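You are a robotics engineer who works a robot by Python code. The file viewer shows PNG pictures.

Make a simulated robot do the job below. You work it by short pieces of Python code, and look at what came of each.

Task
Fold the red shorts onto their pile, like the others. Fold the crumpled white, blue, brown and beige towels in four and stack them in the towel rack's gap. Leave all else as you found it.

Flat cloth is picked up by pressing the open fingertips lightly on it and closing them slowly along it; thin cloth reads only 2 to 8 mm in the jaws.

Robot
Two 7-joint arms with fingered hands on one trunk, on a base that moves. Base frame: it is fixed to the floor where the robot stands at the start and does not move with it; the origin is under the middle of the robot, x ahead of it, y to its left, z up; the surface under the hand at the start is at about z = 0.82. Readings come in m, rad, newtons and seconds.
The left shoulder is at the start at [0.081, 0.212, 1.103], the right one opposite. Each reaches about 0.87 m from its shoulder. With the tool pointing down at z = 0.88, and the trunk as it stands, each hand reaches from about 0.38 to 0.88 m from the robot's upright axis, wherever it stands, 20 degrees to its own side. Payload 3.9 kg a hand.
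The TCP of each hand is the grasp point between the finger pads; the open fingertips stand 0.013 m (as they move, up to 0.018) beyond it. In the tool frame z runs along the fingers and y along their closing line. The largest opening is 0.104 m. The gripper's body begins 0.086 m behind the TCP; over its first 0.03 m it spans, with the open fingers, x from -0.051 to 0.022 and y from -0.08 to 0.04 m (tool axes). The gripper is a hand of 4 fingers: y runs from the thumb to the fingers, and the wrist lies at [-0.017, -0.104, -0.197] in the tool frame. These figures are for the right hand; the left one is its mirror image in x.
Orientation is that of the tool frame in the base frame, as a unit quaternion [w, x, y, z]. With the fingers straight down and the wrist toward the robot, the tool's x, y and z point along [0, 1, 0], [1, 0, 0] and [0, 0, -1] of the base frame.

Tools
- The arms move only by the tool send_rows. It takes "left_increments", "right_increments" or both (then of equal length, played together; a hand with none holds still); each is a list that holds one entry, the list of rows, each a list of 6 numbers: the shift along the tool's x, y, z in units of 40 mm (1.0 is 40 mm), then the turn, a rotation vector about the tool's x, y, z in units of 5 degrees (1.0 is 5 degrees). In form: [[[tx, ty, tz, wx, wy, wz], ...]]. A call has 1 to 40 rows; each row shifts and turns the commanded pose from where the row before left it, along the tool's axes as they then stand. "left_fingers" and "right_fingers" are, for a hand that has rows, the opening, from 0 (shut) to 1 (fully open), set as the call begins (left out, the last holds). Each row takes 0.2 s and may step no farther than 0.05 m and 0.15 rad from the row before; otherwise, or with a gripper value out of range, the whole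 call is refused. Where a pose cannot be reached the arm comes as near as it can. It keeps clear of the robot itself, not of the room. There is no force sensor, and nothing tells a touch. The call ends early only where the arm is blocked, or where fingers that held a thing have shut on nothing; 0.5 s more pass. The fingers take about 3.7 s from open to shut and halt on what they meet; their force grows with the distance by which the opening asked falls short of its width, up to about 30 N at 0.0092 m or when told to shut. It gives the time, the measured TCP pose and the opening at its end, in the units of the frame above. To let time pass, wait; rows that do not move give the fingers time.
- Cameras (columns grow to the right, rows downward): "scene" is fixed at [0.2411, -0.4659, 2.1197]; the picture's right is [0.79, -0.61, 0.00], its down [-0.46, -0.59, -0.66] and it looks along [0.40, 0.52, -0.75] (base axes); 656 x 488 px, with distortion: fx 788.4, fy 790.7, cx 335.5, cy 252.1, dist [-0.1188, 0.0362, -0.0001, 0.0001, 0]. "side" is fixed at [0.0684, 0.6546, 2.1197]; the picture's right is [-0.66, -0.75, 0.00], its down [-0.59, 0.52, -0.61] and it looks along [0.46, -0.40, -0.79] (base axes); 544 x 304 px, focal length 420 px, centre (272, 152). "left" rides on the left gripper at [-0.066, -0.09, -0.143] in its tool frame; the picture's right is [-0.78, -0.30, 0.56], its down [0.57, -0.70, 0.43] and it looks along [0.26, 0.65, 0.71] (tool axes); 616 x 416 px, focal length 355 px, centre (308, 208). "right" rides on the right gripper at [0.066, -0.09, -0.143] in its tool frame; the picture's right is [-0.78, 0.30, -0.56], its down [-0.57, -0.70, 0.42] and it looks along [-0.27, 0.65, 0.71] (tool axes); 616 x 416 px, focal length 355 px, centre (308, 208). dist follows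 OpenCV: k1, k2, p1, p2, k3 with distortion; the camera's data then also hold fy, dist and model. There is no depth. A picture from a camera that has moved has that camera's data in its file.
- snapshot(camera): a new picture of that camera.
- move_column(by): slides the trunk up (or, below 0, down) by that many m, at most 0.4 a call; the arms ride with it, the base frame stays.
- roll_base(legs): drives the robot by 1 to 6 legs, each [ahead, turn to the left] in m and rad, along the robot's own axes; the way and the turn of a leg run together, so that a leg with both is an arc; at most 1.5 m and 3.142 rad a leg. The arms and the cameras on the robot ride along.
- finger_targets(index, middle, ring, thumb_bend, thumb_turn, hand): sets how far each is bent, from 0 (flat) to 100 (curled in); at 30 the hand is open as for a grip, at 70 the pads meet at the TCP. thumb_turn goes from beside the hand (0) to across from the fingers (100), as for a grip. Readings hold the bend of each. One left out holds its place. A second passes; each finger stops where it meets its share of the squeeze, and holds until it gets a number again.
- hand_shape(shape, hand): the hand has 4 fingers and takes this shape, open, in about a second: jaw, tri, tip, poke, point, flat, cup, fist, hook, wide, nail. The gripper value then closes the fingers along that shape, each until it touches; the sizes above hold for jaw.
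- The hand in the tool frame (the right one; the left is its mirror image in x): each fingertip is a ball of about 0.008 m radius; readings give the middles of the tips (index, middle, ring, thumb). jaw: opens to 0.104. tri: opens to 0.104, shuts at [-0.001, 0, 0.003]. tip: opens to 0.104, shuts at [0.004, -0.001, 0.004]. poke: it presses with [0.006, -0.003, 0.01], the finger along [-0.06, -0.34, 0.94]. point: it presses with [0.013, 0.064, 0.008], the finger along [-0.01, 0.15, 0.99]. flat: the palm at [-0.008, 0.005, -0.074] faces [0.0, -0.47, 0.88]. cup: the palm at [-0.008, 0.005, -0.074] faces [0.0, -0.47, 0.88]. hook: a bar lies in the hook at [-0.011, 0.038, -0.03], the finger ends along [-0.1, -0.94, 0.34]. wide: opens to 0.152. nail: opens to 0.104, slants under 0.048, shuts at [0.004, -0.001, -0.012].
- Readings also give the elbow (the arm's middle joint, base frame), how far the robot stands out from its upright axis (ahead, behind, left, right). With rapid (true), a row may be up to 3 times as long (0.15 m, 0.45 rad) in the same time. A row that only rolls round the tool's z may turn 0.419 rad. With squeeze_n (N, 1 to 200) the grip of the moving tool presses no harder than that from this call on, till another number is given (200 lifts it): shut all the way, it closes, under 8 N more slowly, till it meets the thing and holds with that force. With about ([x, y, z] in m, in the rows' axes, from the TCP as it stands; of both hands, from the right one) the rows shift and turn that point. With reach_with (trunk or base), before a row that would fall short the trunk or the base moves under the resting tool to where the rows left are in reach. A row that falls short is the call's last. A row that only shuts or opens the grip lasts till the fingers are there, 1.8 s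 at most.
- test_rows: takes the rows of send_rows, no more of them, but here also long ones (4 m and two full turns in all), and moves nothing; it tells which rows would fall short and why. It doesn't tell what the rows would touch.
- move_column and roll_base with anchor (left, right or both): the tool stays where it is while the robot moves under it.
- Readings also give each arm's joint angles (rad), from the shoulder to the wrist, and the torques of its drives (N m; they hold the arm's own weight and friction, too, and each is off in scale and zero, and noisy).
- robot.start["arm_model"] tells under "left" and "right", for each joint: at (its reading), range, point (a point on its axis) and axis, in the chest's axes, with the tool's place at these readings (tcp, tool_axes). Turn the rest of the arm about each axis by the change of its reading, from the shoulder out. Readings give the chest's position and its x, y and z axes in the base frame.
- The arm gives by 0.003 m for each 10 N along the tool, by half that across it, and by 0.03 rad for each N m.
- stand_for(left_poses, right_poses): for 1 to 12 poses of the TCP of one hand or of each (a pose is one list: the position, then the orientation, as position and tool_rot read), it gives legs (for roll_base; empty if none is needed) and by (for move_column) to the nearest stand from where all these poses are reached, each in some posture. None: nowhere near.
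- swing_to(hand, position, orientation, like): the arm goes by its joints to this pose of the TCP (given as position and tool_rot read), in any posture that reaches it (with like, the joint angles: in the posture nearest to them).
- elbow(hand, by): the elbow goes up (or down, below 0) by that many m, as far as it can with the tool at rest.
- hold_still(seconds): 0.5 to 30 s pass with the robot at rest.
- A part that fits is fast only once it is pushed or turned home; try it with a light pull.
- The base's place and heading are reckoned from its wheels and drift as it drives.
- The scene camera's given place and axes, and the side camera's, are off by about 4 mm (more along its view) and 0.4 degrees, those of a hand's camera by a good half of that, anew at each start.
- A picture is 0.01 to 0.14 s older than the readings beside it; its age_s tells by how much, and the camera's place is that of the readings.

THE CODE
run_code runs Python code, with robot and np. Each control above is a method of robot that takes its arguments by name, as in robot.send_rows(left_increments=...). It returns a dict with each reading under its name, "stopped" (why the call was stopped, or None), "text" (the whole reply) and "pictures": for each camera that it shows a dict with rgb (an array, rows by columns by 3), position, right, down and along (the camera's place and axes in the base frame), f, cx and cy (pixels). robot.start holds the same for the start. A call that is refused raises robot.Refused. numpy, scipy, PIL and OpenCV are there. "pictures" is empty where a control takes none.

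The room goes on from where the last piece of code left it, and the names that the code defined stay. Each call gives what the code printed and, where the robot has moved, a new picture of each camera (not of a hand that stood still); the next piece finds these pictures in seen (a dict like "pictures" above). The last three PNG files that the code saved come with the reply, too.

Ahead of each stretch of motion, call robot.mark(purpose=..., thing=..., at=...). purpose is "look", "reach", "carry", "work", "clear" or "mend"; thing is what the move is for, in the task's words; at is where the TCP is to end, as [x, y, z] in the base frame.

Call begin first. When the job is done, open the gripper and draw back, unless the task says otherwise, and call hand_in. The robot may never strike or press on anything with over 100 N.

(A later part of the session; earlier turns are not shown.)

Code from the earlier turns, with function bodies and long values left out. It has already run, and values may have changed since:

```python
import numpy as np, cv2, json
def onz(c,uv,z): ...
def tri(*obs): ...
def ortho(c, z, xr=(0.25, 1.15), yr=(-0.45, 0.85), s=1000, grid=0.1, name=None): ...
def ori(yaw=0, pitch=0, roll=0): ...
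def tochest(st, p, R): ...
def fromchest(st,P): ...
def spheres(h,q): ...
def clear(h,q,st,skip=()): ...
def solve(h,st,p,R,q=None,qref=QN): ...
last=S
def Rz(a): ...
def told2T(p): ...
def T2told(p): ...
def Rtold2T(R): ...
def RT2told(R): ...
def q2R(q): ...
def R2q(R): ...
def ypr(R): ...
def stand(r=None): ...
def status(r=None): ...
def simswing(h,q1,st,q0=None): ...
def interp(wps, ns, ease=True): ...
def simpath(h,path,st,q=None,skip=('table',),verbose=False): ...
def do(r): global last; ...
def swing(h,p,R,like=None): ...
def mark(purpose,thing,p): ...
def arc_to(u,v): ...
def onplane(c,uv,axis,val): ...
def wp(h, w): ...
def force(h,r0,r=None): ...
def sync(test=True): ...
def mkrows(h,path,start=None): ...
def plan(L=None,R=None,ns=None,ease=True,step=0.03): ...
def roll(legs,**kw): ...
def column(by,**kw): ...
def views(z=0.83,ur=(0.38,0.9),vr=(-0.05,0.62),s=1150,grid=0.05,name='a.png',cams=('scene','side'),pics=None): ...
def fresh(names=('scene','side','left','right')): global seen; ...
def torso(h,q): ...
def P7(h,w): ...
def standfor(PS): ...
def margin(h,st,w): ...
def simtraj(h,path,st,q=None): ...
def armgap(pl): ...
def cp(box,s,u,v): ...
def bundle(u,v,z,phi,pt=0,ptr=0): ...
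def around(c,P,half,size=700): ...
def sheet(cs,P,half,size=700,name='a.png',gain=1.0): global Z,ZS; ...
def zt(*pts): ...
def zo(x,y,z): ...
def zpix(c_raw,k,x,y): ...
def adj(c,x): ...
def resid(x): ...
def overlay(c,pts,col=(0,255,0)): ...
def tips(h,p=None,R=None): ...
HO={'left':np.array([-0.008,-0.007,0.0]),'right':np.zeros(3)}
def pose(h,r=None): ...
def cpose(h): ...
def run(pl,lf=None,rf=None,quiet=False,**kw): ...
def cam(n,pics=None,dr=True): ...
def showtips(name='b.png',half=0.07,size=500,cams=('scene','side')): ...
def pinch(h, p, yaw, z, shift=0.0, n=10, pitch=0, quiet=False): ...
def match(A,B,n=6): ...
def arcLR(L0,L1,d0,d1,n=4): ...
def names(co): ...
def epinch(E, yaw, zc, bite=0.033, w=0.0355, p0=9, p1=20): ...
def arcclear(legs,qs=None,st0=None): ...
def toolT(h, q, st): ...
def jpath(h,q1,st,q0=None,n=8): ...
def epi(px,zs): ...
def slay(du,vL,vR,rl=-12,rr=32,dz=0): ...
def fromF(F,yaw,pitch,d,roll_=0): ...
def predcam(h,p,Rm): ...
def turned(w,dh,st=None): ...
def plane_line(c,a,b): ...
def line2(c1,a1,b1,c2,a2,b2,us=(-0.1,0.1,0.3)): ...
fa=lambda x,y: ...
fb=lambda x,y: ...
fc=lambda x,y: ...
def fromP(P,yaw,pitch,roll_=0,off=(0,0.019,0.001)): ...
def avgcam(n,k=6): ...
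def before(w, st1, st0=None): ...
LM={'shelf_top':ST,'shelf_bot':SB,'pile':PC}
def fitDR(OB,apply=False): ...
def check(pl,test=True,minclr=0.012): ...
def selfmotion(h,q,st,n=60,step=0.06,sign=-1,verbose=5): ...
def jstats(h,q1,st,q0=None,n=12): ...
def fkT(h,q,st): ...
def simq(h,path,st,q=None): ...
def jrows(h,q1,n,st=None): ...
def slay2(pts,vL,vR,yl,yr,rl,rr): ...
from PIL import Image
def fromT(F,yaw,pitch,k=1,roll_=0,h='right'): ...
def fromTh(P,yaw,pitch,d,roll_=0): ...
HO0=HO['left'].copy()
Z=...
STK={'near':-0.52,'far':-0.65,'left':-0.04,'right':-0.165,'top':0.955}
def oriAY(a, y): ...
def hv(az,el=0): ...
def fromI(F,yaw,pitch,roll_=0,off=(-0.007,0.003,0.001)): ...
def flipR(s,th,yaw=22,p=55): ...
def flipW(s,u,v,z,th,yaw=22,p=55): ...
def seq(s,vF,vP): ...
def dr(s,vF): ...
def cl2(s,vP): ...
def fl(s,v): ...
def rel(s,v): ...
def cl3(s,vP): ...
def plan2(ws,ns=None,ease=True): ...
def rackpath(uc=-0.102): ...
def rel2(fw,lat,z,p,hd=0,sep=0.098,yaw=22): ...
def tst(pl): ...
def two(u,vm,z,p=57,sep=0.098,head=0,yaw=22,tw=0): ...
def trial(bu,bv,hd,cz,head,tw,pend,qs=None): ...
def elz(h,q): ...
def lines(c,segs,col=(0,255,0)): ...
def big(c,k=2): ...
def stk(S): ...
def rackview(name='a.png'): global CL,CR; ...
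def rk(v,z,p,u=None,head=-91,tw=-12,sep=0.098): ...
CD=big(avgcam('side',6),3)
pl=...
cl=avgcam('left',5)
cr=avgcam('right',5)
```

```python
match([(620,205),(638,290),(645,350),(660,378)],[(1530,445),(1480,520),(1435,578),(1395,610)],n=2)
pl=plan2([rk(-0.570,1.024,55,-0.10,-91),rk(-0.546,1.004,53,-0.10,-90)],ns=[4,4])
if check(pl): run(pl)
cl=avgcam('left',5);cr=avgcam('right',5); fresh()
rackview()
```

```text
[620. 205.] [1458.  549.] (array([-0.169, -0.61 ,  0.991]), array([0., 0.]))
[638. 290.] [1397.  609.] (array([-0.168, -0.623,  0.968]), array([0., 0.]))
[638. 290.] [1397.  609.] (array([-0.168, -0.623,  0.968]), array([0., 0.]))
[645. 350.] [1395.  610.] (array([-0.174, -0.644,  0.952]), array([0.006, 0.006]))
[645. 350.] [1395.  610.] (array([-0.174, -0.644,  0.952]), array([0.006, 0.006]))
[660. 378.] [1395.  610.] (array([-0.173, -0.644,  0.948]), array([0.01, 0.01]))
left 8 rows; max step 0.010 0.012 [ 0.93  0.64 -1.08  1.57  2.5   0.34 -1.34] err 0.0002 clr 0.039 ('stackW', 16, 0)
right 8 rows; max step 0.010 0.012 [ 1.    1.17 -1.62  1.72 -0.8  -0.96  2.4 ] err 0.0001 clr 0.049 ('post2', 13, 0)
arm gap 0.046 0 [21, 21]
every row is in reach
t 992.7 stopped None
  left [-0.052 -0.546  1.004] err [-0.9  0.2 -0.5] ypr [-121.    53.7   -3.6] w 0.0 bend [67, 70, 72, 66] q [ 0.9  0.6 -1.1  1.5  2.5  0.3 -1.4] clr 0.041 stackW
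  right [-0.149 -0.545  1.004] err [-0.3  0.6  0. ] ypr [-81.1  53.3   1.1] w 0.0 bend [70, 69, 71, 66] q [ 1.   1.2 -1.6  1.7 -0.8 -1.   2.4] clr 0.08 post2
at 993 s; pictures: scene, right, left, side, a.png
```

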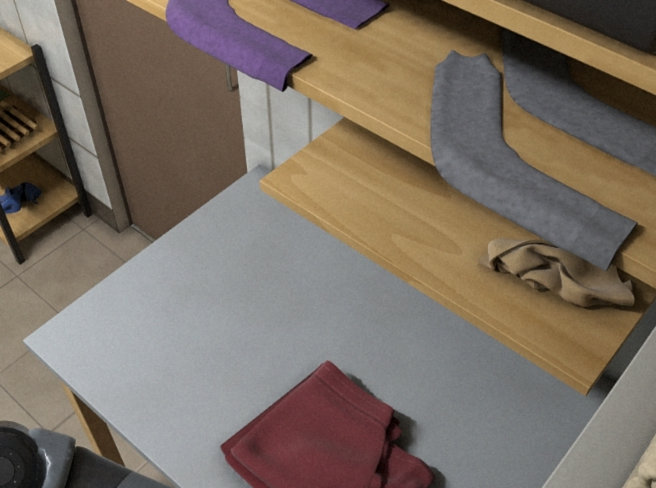

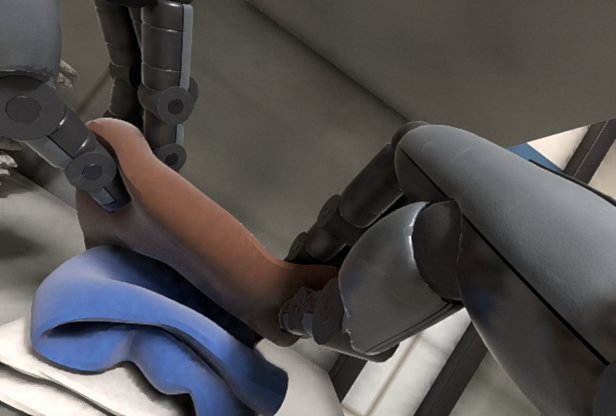

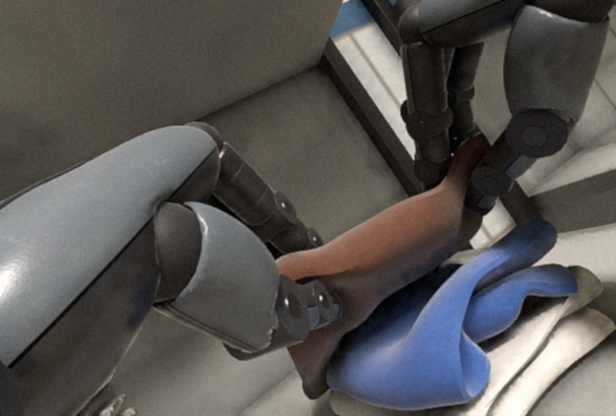

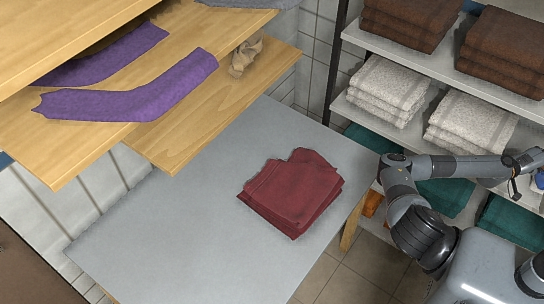

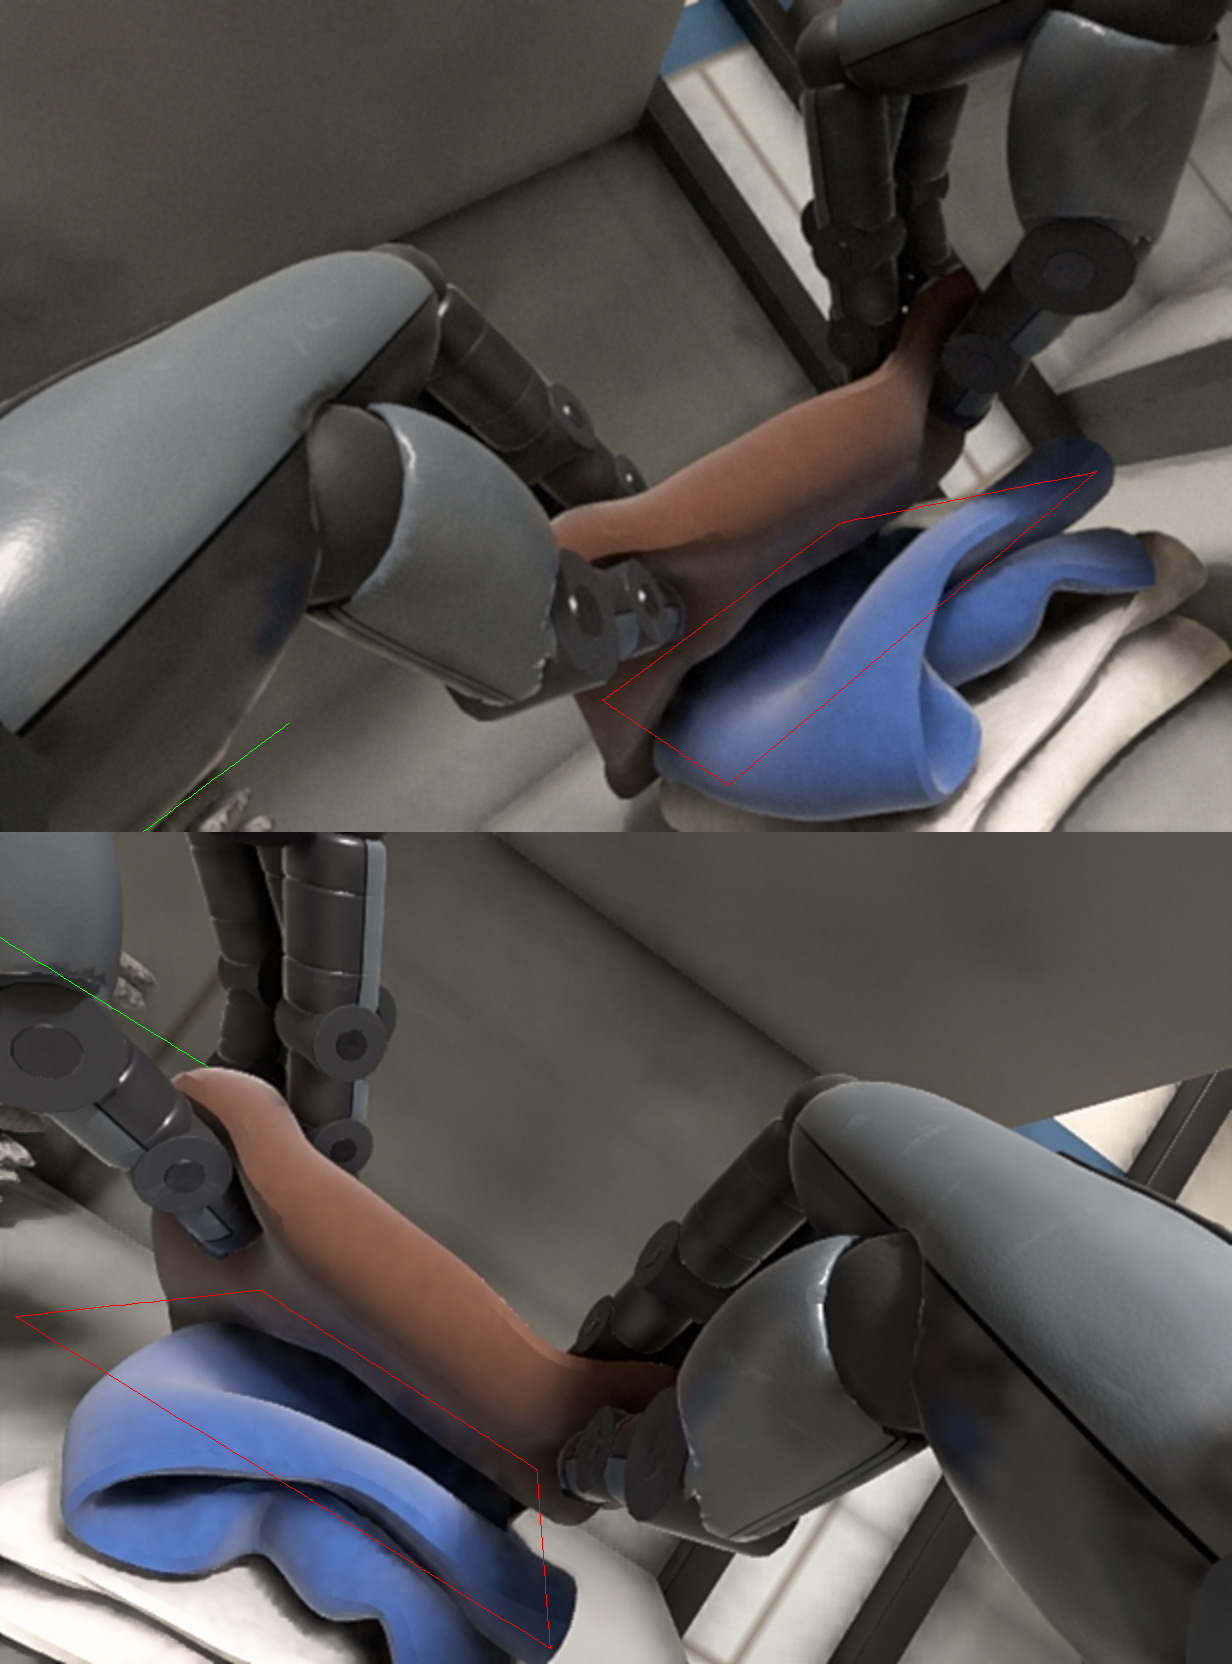

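```python
print('blue near-left low',tri((CL,(940,803)),(CR,(68,1535-832))))
print('blue near-left top',tri((CL,(925,655)),(CR,(100,1492-832))))
print('blue near right',tri((CL,(1108,490)),(CR,(565,1635-832))))
print('blue notch',tri((CL,(1050,592)),(CR,(378,1620-832))))
print('blue top edge mid',tri((CL,(950,575)),(CR,(250,1470-832))),tri((CL,(1000,530)),(CR,(400,1530-832))))
for z in (0.91,0.92): print('white near',onz(CL,(1205,565),z).round(3),onz(CL,(1010,832),z).round(3),onz(CR,(0,1555-832),z).round(3))
print([onplane(CL,(625,797),1,v).round(3) for v in (-0.63,-0.65,-0.67)])
print(tips('left').round(3),tips('right').round(3))
```

```text
blue near-left low (array([-0.074, -0.513,  0.929]), array([0.001, 0.001]))
blue near-left top (array([-0.08 , -0.491,  0.957]), array([0.005, 0.005]))
blue near right (array([-0.168, -0.524,  0.952]), array([0.004, 0.004]))
blue notch (array([-0.132, -0.52 ,  0.941]), array([0.001, 0.001]))
blue top edge mid (array([-0.096, -0.496,  0.966]), array([0.002, 0.002])) (array([-0.124, -0.512,  0.962]), array([0., 0.]))
white near [-0.192 -0.534  0.91 ] [-0.086 -0.518  0.91 ] [-0.061 -0.529  0.91 ]
white near [-0.175 -0.519  0.92 ] [-0.079 -0.504  0.92 ] [-0.066 -0.514  0.92 ]
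[array([-0.028, -0.63 ,  0.929]), array([-0.029, -0.65 ,  0.922]), array([-0.03 , -0.67 ,  0.915])]
[[-0.063 -0.548  1.005]
 [-0.047 -0.559  1.005]
 [-0.028 -0.562  1.002]
 [-0.05  -0.539  0.99 ]] [[-0.141 -0.549  1.004]
 [-0.159 -0.556  1.005]
 [-0.179 -0.552  1.004]
 [-0.155 -0.539  0.989]]
at 993 s; pictures: none, as the robot has not moved
```

```python
def rkT(v,z,p,d,du=0.0,u=-0.102):
    w=rk(v,z,p,u,-90,-12,0.104+2*du); out={}
    for h in w:
        Rm=ori(*w[h][3:]); P=np.array(w[h][:3])+Rm@np.array([0,d/2,-0.002]); out[h]=tuple(float(x) for x in P)+w[h][3:]
    return out
pl=plan2([rk(-0.538,0.992,51,-0.10,-90)],ns=[3])
if check(pl): run(pl)
mark('clear','brown towel',(-0.16,-0.47,0.99))
pl=plan2([rkT(-0.529,0.977,50,0.036),rkT(-0.514,0.977,49,0.056),rkT(-0.494,0.969,48,0.066),rkT(-0.468,0.962,47,0.066,0.003),rkT(-0.43,0.975,44,0.066,0.012)],ns=[2,4,3,3,4],ease=False)
if check(pl): run(pl,lf=0.48,rf=0.48)
fresh(); rackview()
```

```text
left 3 rows; max step 0.006 0.015 [ 0.93  0.65 -1.09  1.58  2.56  0.35 -1.37] err 0.0001 clr 0.049 ('stackW', 17, 0)
right 3 rows; max step 0.006 0.015 [ 1.    1.17 -1.64  1.74 -0.78 -0.96  2.4 ] err 0.0 clr 0.081 ('post2', 17, 0)
arm gap 0.046 0 [21, 21]
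every row is in reach
t 994.0 stopped None
  left [-0.052 -0.537  0.992] err [-1.   0.5 -0.3] ypr [-119.7   52.    -5.5] w 0.0 bend [67, 70, 72, 66] q [ 0.9  0.6 -1.1  1.6  2.5  0.3 -1.4] clr 0.044 stackW
  right [-0.149 -0.538  0.992] err [-0.3  0.4 -0.4] ypr [-81.4  51.2   1.7] w 0.0 bend [70, 69, 71, 66] q [ 1.   1.2 -1.6  1.7 -0.8 -1.   2.4] clr 0.082 post2
left 16 rows; max step 0.010 0.015 [ 0.99  0.87 -1.22  1.94  2.83  0.55 -1.42] err 0.0005 clr 0.051 ('stackW', 17, 0)
right 16 rows; max step 0.010 0.015 [ 0.96  1.39 -1.67  2.1  -0.69 -1.02  2.29] err 0.0002 clr 0.078 ('post2', 17, 1)
arm gap 0.04 8 [21, 21]
every row is in reach
t 998.6 stopped None
  left [-0.048 -0.449  1.   ] err [-0.4  0.4  0.1] ypr [-115.9   46.   -10.2] w 0.0503 bend [51, 51, 51, 51] q [ 1.   0.9 -1.2  1.9  2.8  0.5 -1.4] clr 0.095 stackW
  right [-0.163 -0.452  0.999] err [ 0.5 -0.  -0.2] ypr [-82.6  44.2   3. ] w 0.0503 bend [50, 51, 51, 50] q [ 0.9  1.4 -1.7  2.1 -0.7 -1.   2.3] clr 0.084 post2
at 999 s; pictures: scene, right, left, side, a.png
```

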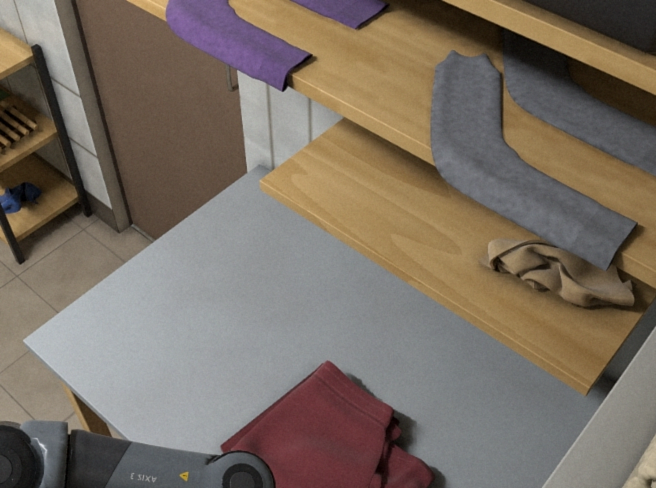

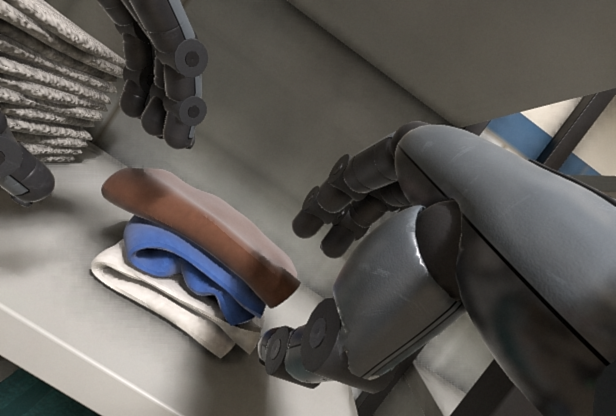

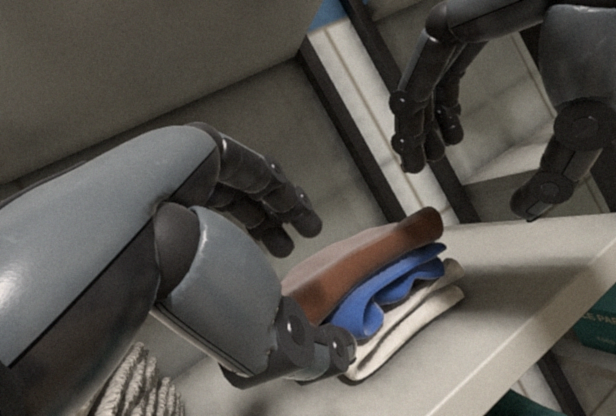

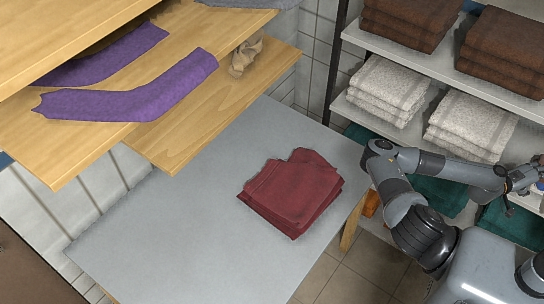

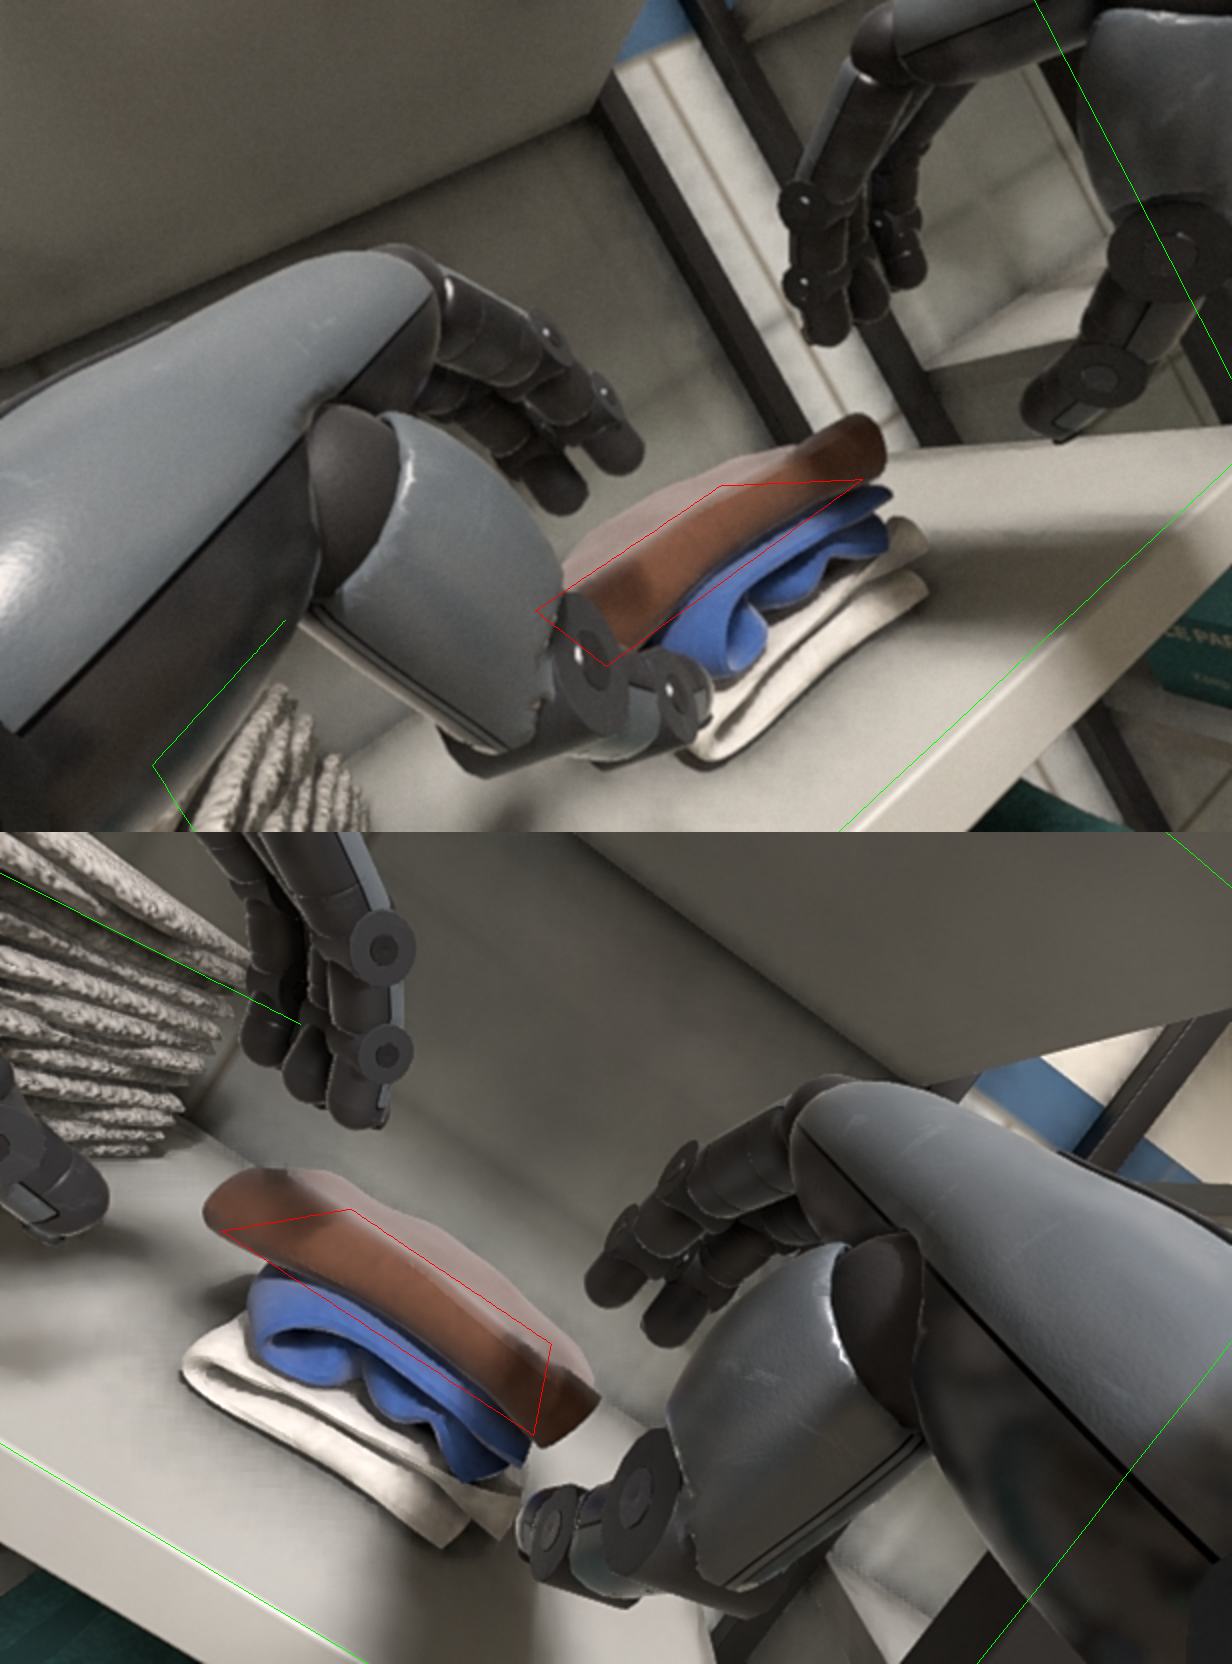

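```python
mark('clear','brown towel',(-0.16,-0.39,1.07))
pl=plan(R=[(-0.165,-0.425,1.03,-84,34,0),(-0.16,-0.40,1.07,-86,20,0)],L=[(-0.02,-0.405,1.02,-116,50,-8),(0.04,-0.345,1.03,-116,54,-5)],ns=[4,5])
if check(pl): run(pl)
cr=avgcam('right',6); cd=avgcam('side',6)
sheet([cr,cd],(-0.10,-0.575,0.96),0.13,size=750,gain=1.5)
ortho(cr,0.972,(-0.22,0.02),(-0.70,-0.46),3000,0.02,'b.png');
```

```text
left 9 rows; max step 0.021 0.025 [ 0.63  1.25 -1.09  2.44  2.46  0.7  -1.29] err 0.0 clr 0.105 ('stackW', 19, 0)
right 9 rows; max step 0.012 0.060 [ 1.25  1.58 -1.58  2.48  0.25 -1.09  1.76] err 0.011 clr 0.07 ('rack2', 19, 8)
arm gap 0.066 0 [21, 21]
every row is in reach
t 1001.1 stopped None
  left [ 0.04  -0.345  1.03 ] err [-0.5  0.4  0.2] ypr [-115.8   53.7   -5.4] w 0.0499 bend [51, 51, 51, 51] q [ 0.7  1.3 -1.1  2.4  2.5  0.7 -1.3] clr 0.156 rack2
  right [-0.16 -0.4   1.07] err [0.4 0.4 0.3] ypr [-86.   20.    0.1] w 0.0503 bend [50, 51, 51, 50] q [ 1.3  1.6 -1.6  2.5  0.3 -1.1  1.8] clr 0.074 rack2
at 1001 s; pictures: scene, right, left, side, a.png, b.png
```

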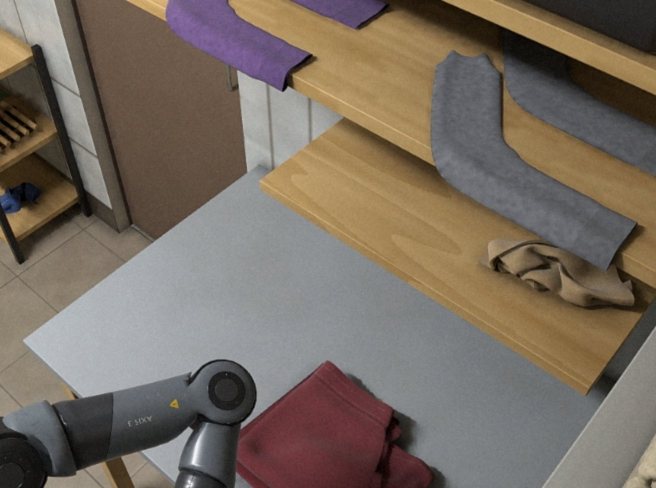

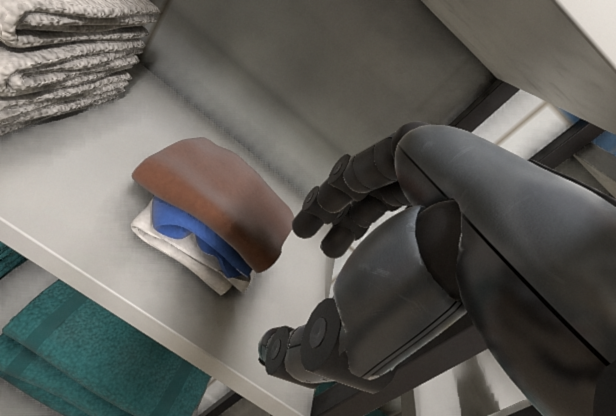

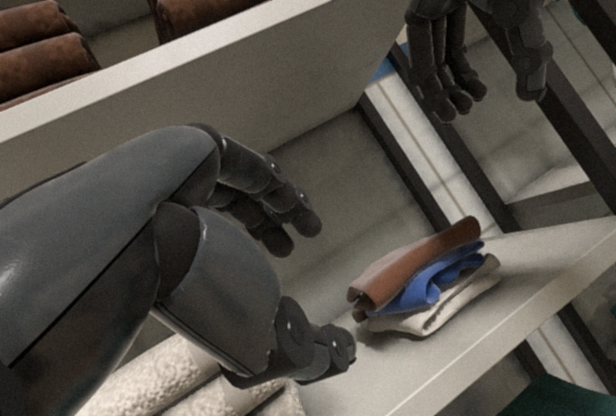

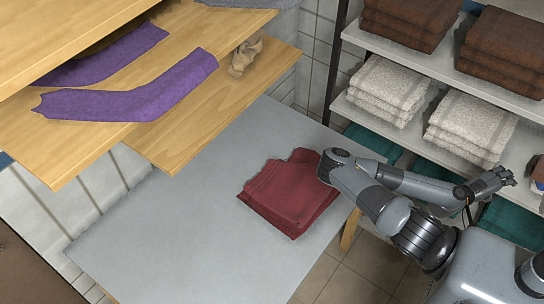

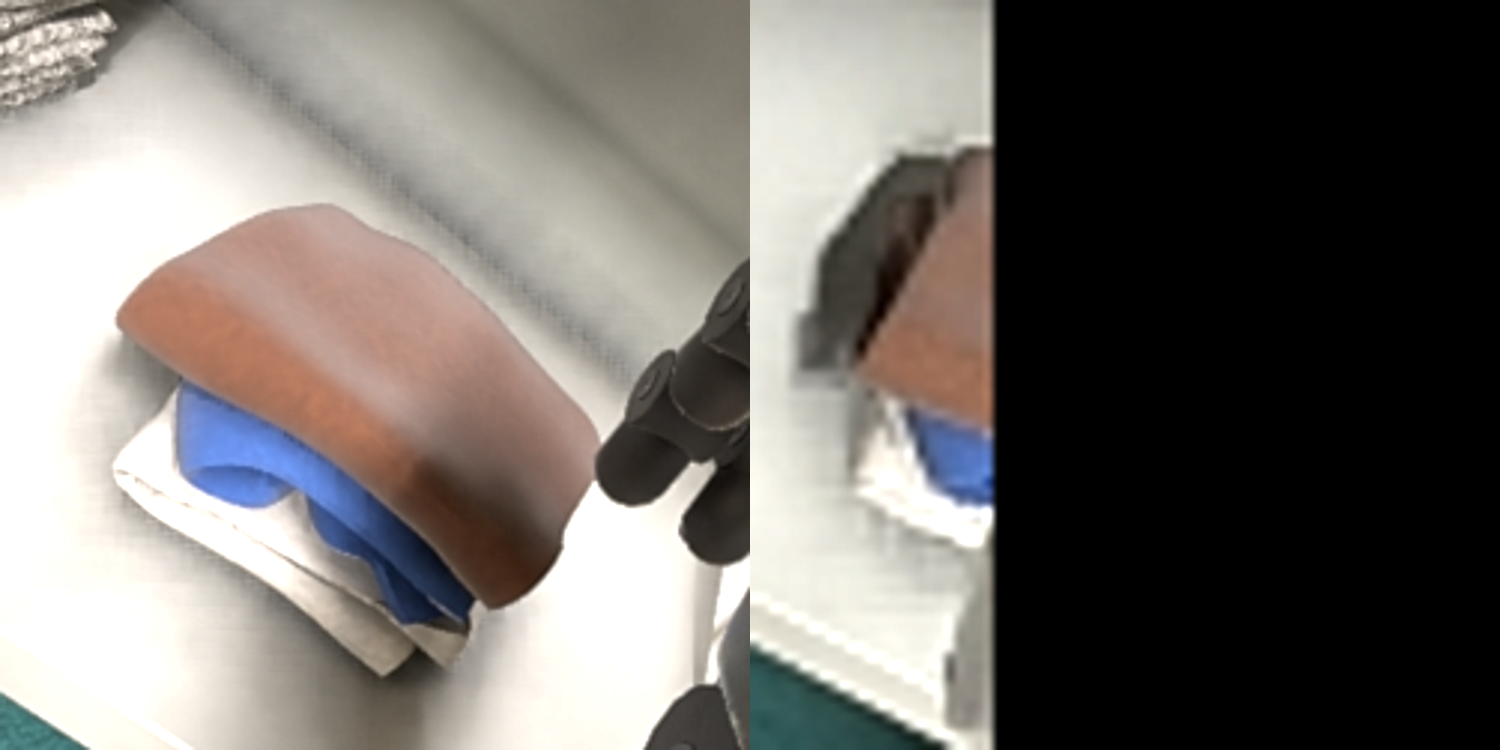

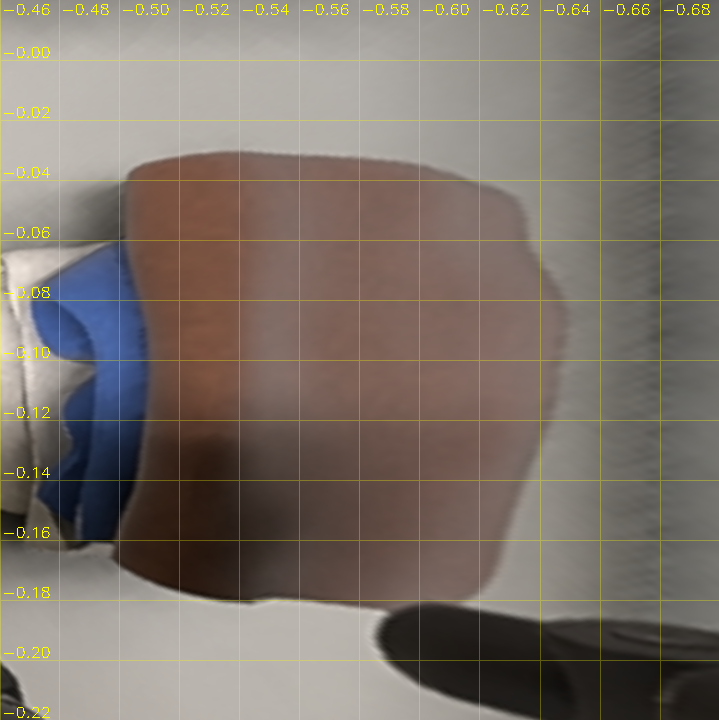

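```python
cl=avgcam('left',10)
sheet([cl,cr],(-0.09,-0.58,0.945),0.10,size=800,gain=1.9)
```

```text
at 1001 s; pictures: a.png
```

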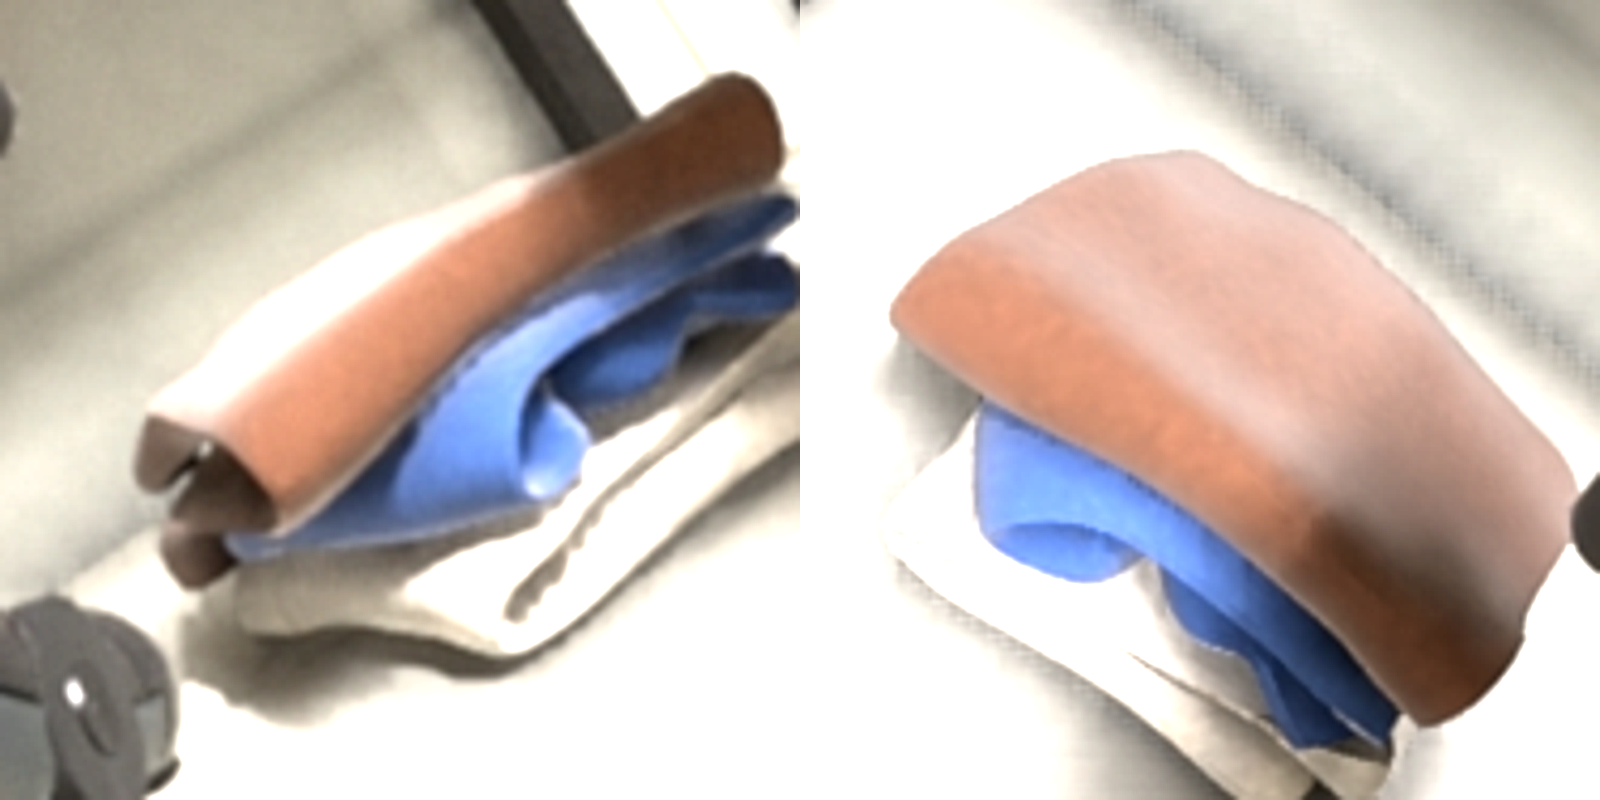

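```python
print('brown crease left low',zt((277,527),(893,318)))
print('brown crease right low',zt((780,168),(1425,725)),'right top',zt((735,75),(1520,640)))
print('brown top far-left',zt((138,470),(1185,152)),zt((150,415),(1110,163)))
match([(215,435),(330,335),(460,240),(580,160)],[(950,245),(1010,240),(1180,340),(1330,490),(1520,600)],n=2)
print('white near left',zt((505,645),(890,545)),'blue near-left',zt((540,495),(990,545)))
for u in (-0.03,-0.045): print(u,'brown bottom far-left',onplane(Z[0],(195,590),0,u).round(3),'white far-left',onplane(Z[0],(240,625),0,u-0.015).round(3),'blue far-left',onplane(Z[0],(228,545),0,u-0.015).round(3))
```

```text
brown crease left low (array([-0.031, -0.528,  0.953]), array([0., 0.]))
brown crease right low (array([-0.172, -0.517,  0.956]), array([0.001, 0.001])) right top (array([-0.179, -0.527,  0.979]), array([0.004, 0.004]))
brown top far-left (array([-0.04 , -0.658,  0.955]), array([0., 0.])) (array([-0.037, -0.595,  0.976]), array([0.001, 0.001]))
[215. 435.] [982. 242.] (array([-0.034, -0.542,  0.973]), array([0.001, 0.001]))
[330. 335.] [1152.  323.] (array([-0.072, -0.55 ,  0.976]), array([0., 0.]))
[330. 335.] [1152.  323.] (array([-0.072, -0.55 ,  0.976]), array([0., 0.]))
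[460. 240.] [1274.  434.] (array([-0.107, -0.539,  0.979]), array([0., 0.]))
[460. 240.] [1274.  434.] (array([-0.107, -0.539,  0.979]), array([0., 0.]))
[580. 160.] [1409.  536.] (array([-0.144, -0.54 ,  0.978]), array([0., 0.]))
white near left (array([-0.057, -0.519,  0.909]), array([0., 0.])) blue near-left (array([-0.076, -0.509,  0.933]), array([0.002, 0.002]))
-0.03 brown bottom far-left [-0.03  -0.63   0.926] white far-left [-0.045 -0.673  0.899] blue far-left [-0.045 -0.633  0.93 ]
-0.045 brown bottom far-left [-0.045 -0.701  0.907] white far-left [-0.06 -0.74  0.88] blue far-left [-0.06  -0.695  0.914]
at 1001 s; pictures: none, as the robot has not moved
```

```python
STK.update(near=-0.52,far=-0.66,left=-0.035,right=-0.178,top=0.978)
cs=avgcam('scene',16);cd=avgcam('side',16)
sheet([cs,cd],(1.0,-0.28,1.18),0.17,size=900,gain=1.4)
ortho(cs,1.175,(0.80,1.14),(-0.46,-0.08),3000,0.02,'b.png');
```

```text
at 1001 s; pictures: a.png, b.png
```

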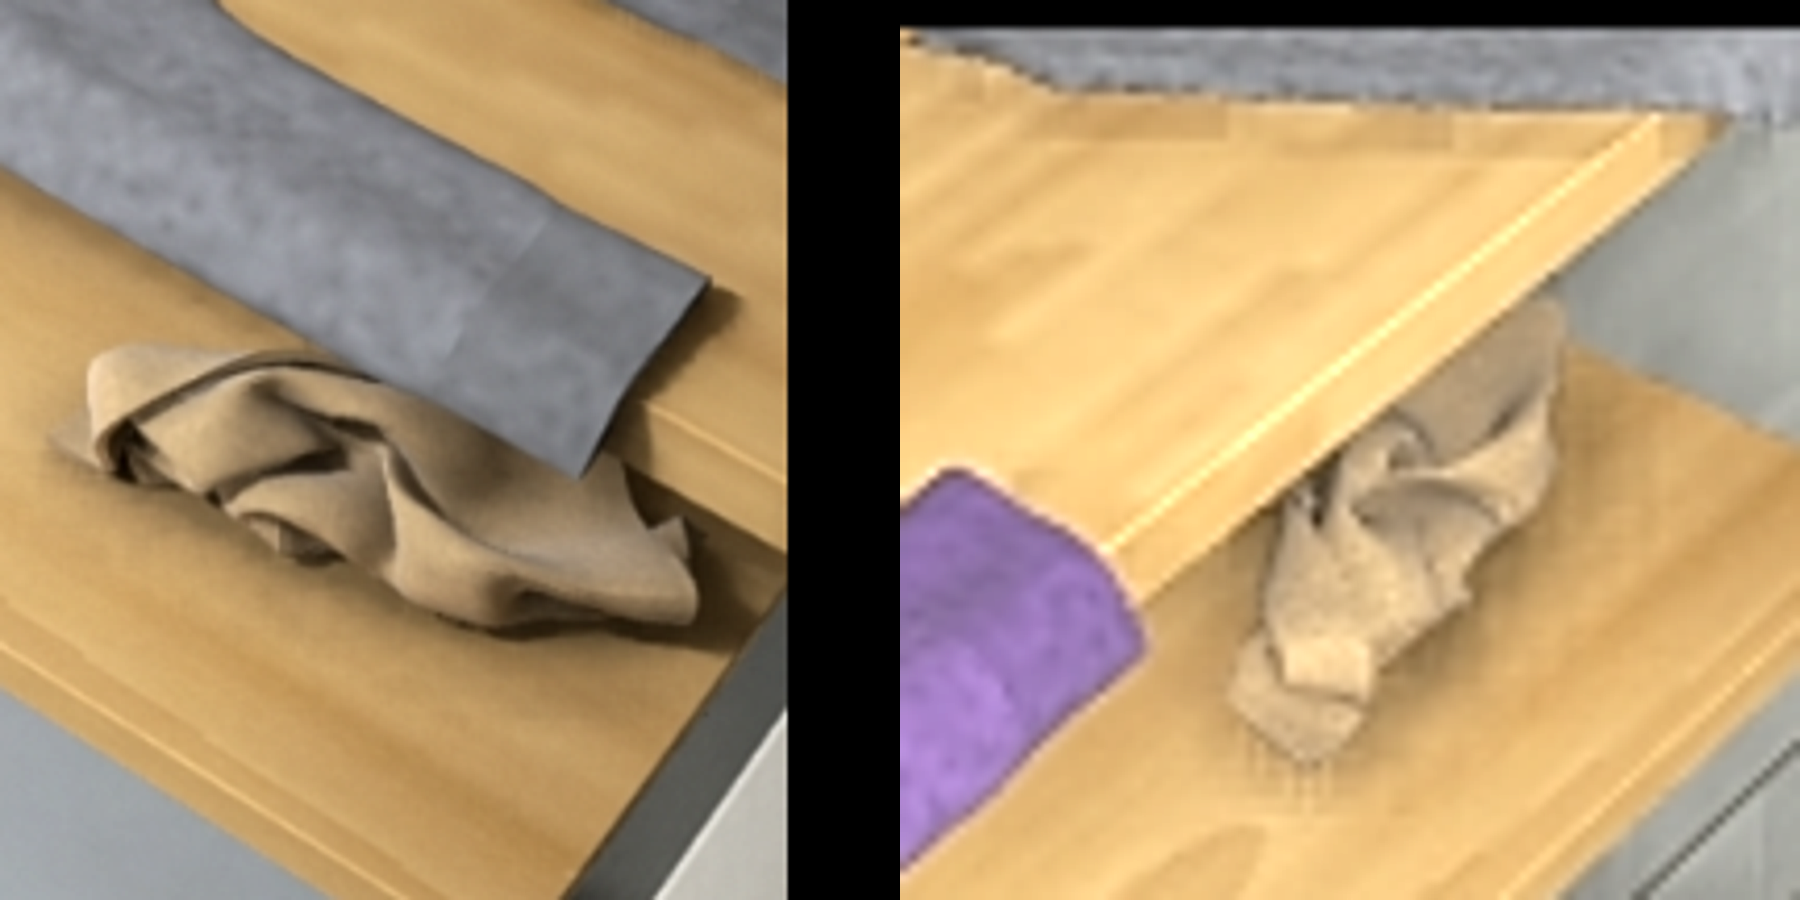

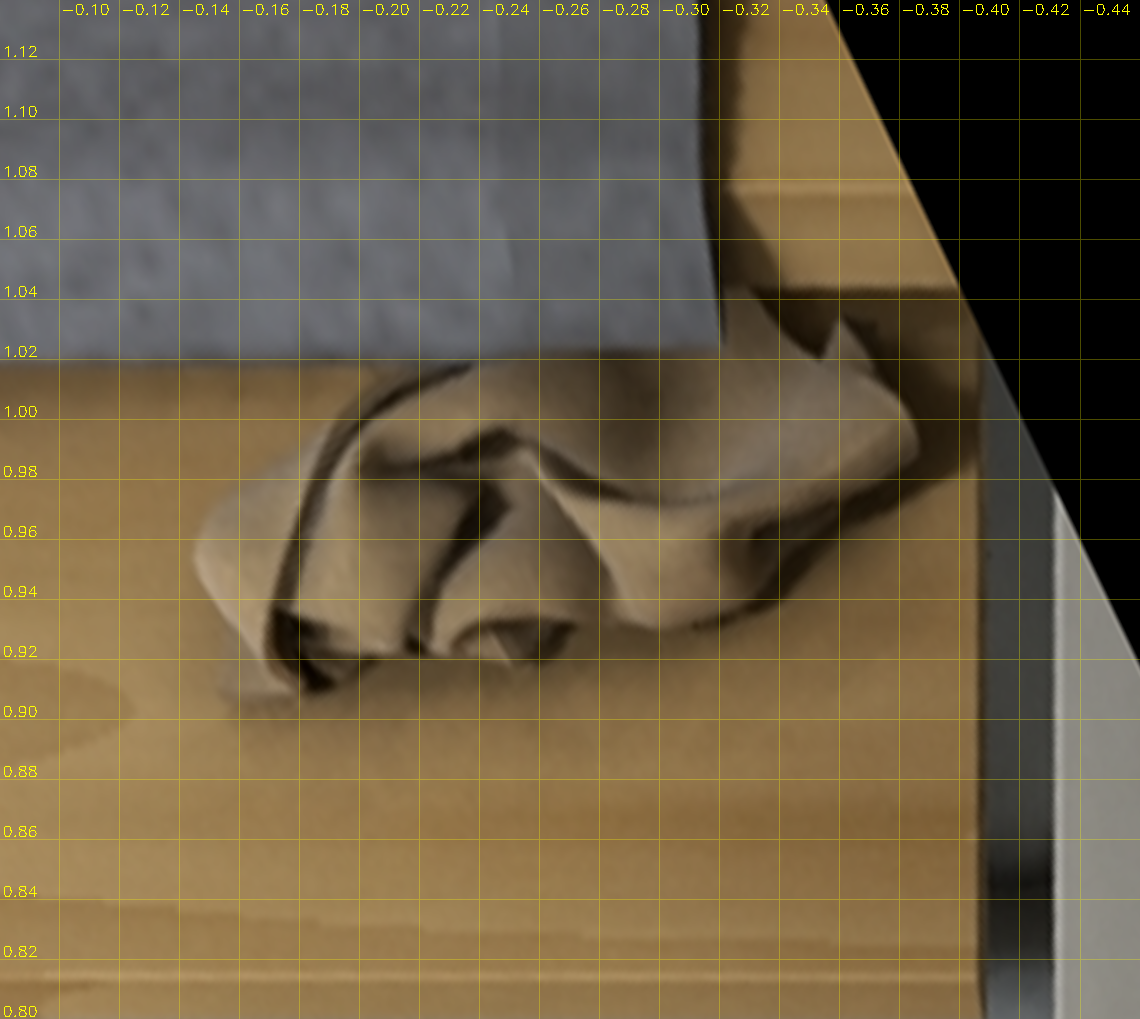

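```python
legs=[(-0.045,0),(0,np.radians(88.0))]
res=arcclear(legs); print(res)
if min(v[0] for v in res[0].values())>0.04:
    mark('reach','beige towel',(0.52,0.02,1.07))
    roll(legs)
    HO['left']=np.array(HO0['left']) if isinstance(HO0,dict) else np.array(HO0)
    print(HO)
fresh()
```

```text
({'left': (0.157, 'rack2', 19, -84), 'right': (0.075, 'rack2', 19, -84)}, array([-0.036,  0.189,  3.581,  1.246]))
t 1005.7 stopped None stand [-0.036  0.189  0.441  1.246] out [0.58, 0.24, 0.54, 0.56]
  left [0.463 0.227 1.031] ypr [-31.2  54.1  -5.2] w 0.0499 bend [51.0, 51.0, 51.0, 51.0, 100.0] q [ 0.66  1.26 -1.09  2.42  2.47  0.69 -1.28] clr (np.float64(0.345), 'low', 19)
  right [0.495 0.013 1.069] ypr [-1.1 20.   0.1] w 0.0503 bend [50.0, 51.0, 51.0, 50.0, 100.0] q [ 1.26  1.58 -1.6   2.51  0.26 -1.09  1.76] clr (np.float64(0.118), 'rack2', 5)
{'left': array([-0.008, -0.007,  0.   ]), 'right': array([0., 0., 0.])}
at 1006 s; pictures: scene, right, left, side
```

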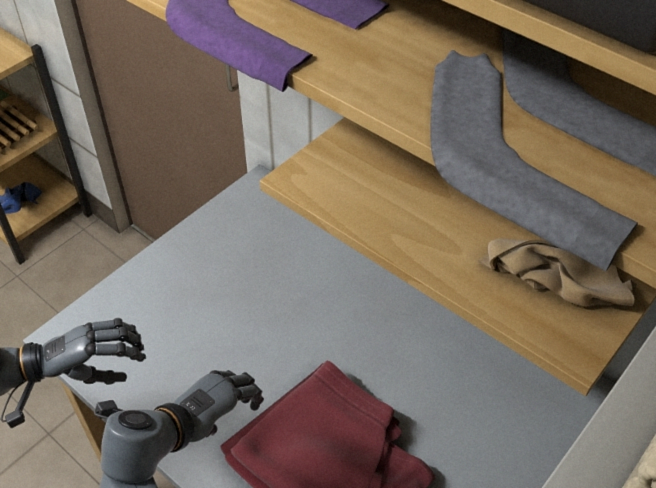

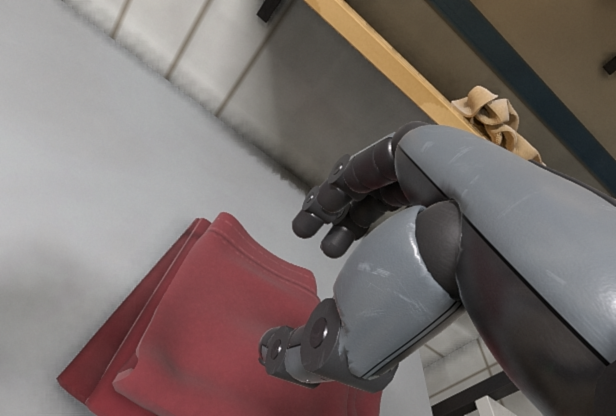

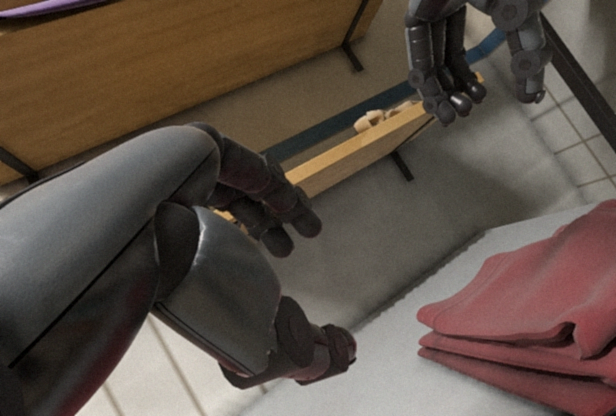

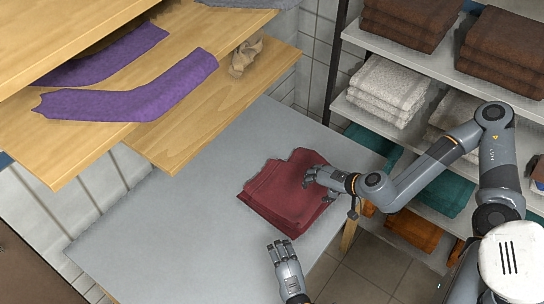

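```python
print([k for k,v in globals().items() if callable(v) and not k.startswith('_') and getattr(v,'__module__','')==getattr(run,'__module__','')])
showtips('a.png',half=0.07,size=600)
c=big(cam('right'),2); c2=big(cam('left'),2)
Image.fromarray(np.vstack([overlay(lines(x,[((0.826,0.25,1.16),(0.826,-0.405,1.16)),((0.826,0.25,1.137),(0.826,-0.405,1.137))]),list(LM.values()))['rgb'] for x in (c2,c)])).save('b.png')
```

```text
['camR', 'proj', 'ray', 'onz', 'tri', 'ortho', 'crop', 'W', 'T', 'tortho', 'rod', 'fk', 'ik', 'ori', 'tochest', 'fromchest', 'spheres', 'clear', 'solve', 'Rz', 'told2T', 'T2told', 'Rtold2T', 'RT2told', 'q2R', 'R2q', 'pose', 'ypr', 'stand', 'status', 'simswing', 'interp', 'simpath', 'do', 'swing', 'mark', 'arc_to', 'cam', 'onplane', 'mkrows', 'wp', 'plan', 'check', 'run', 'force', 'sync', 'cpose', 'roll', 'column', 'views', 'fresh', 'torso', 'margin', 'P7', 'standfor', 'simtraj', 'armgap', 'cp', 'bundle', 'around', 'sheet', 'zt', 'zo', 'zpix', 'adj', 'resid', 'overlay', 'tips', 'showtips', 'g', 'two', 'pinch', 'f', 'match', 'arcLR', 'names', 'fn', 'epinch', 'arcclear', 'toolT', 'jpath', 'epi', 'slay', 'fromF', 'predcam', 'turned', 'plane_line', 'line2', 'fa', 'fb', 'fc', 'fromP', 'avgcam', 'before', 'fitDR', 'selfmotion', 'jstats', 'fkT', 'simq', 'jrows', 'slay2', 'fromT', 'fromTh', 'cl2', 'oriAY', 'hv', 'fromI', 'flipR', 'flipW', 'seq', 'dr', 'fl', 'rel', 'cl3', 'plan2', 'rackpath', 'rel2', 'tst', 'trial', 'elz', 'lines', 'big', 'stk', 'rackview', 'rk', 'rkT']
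at 1006 s; pictures: a.png, b.png
```

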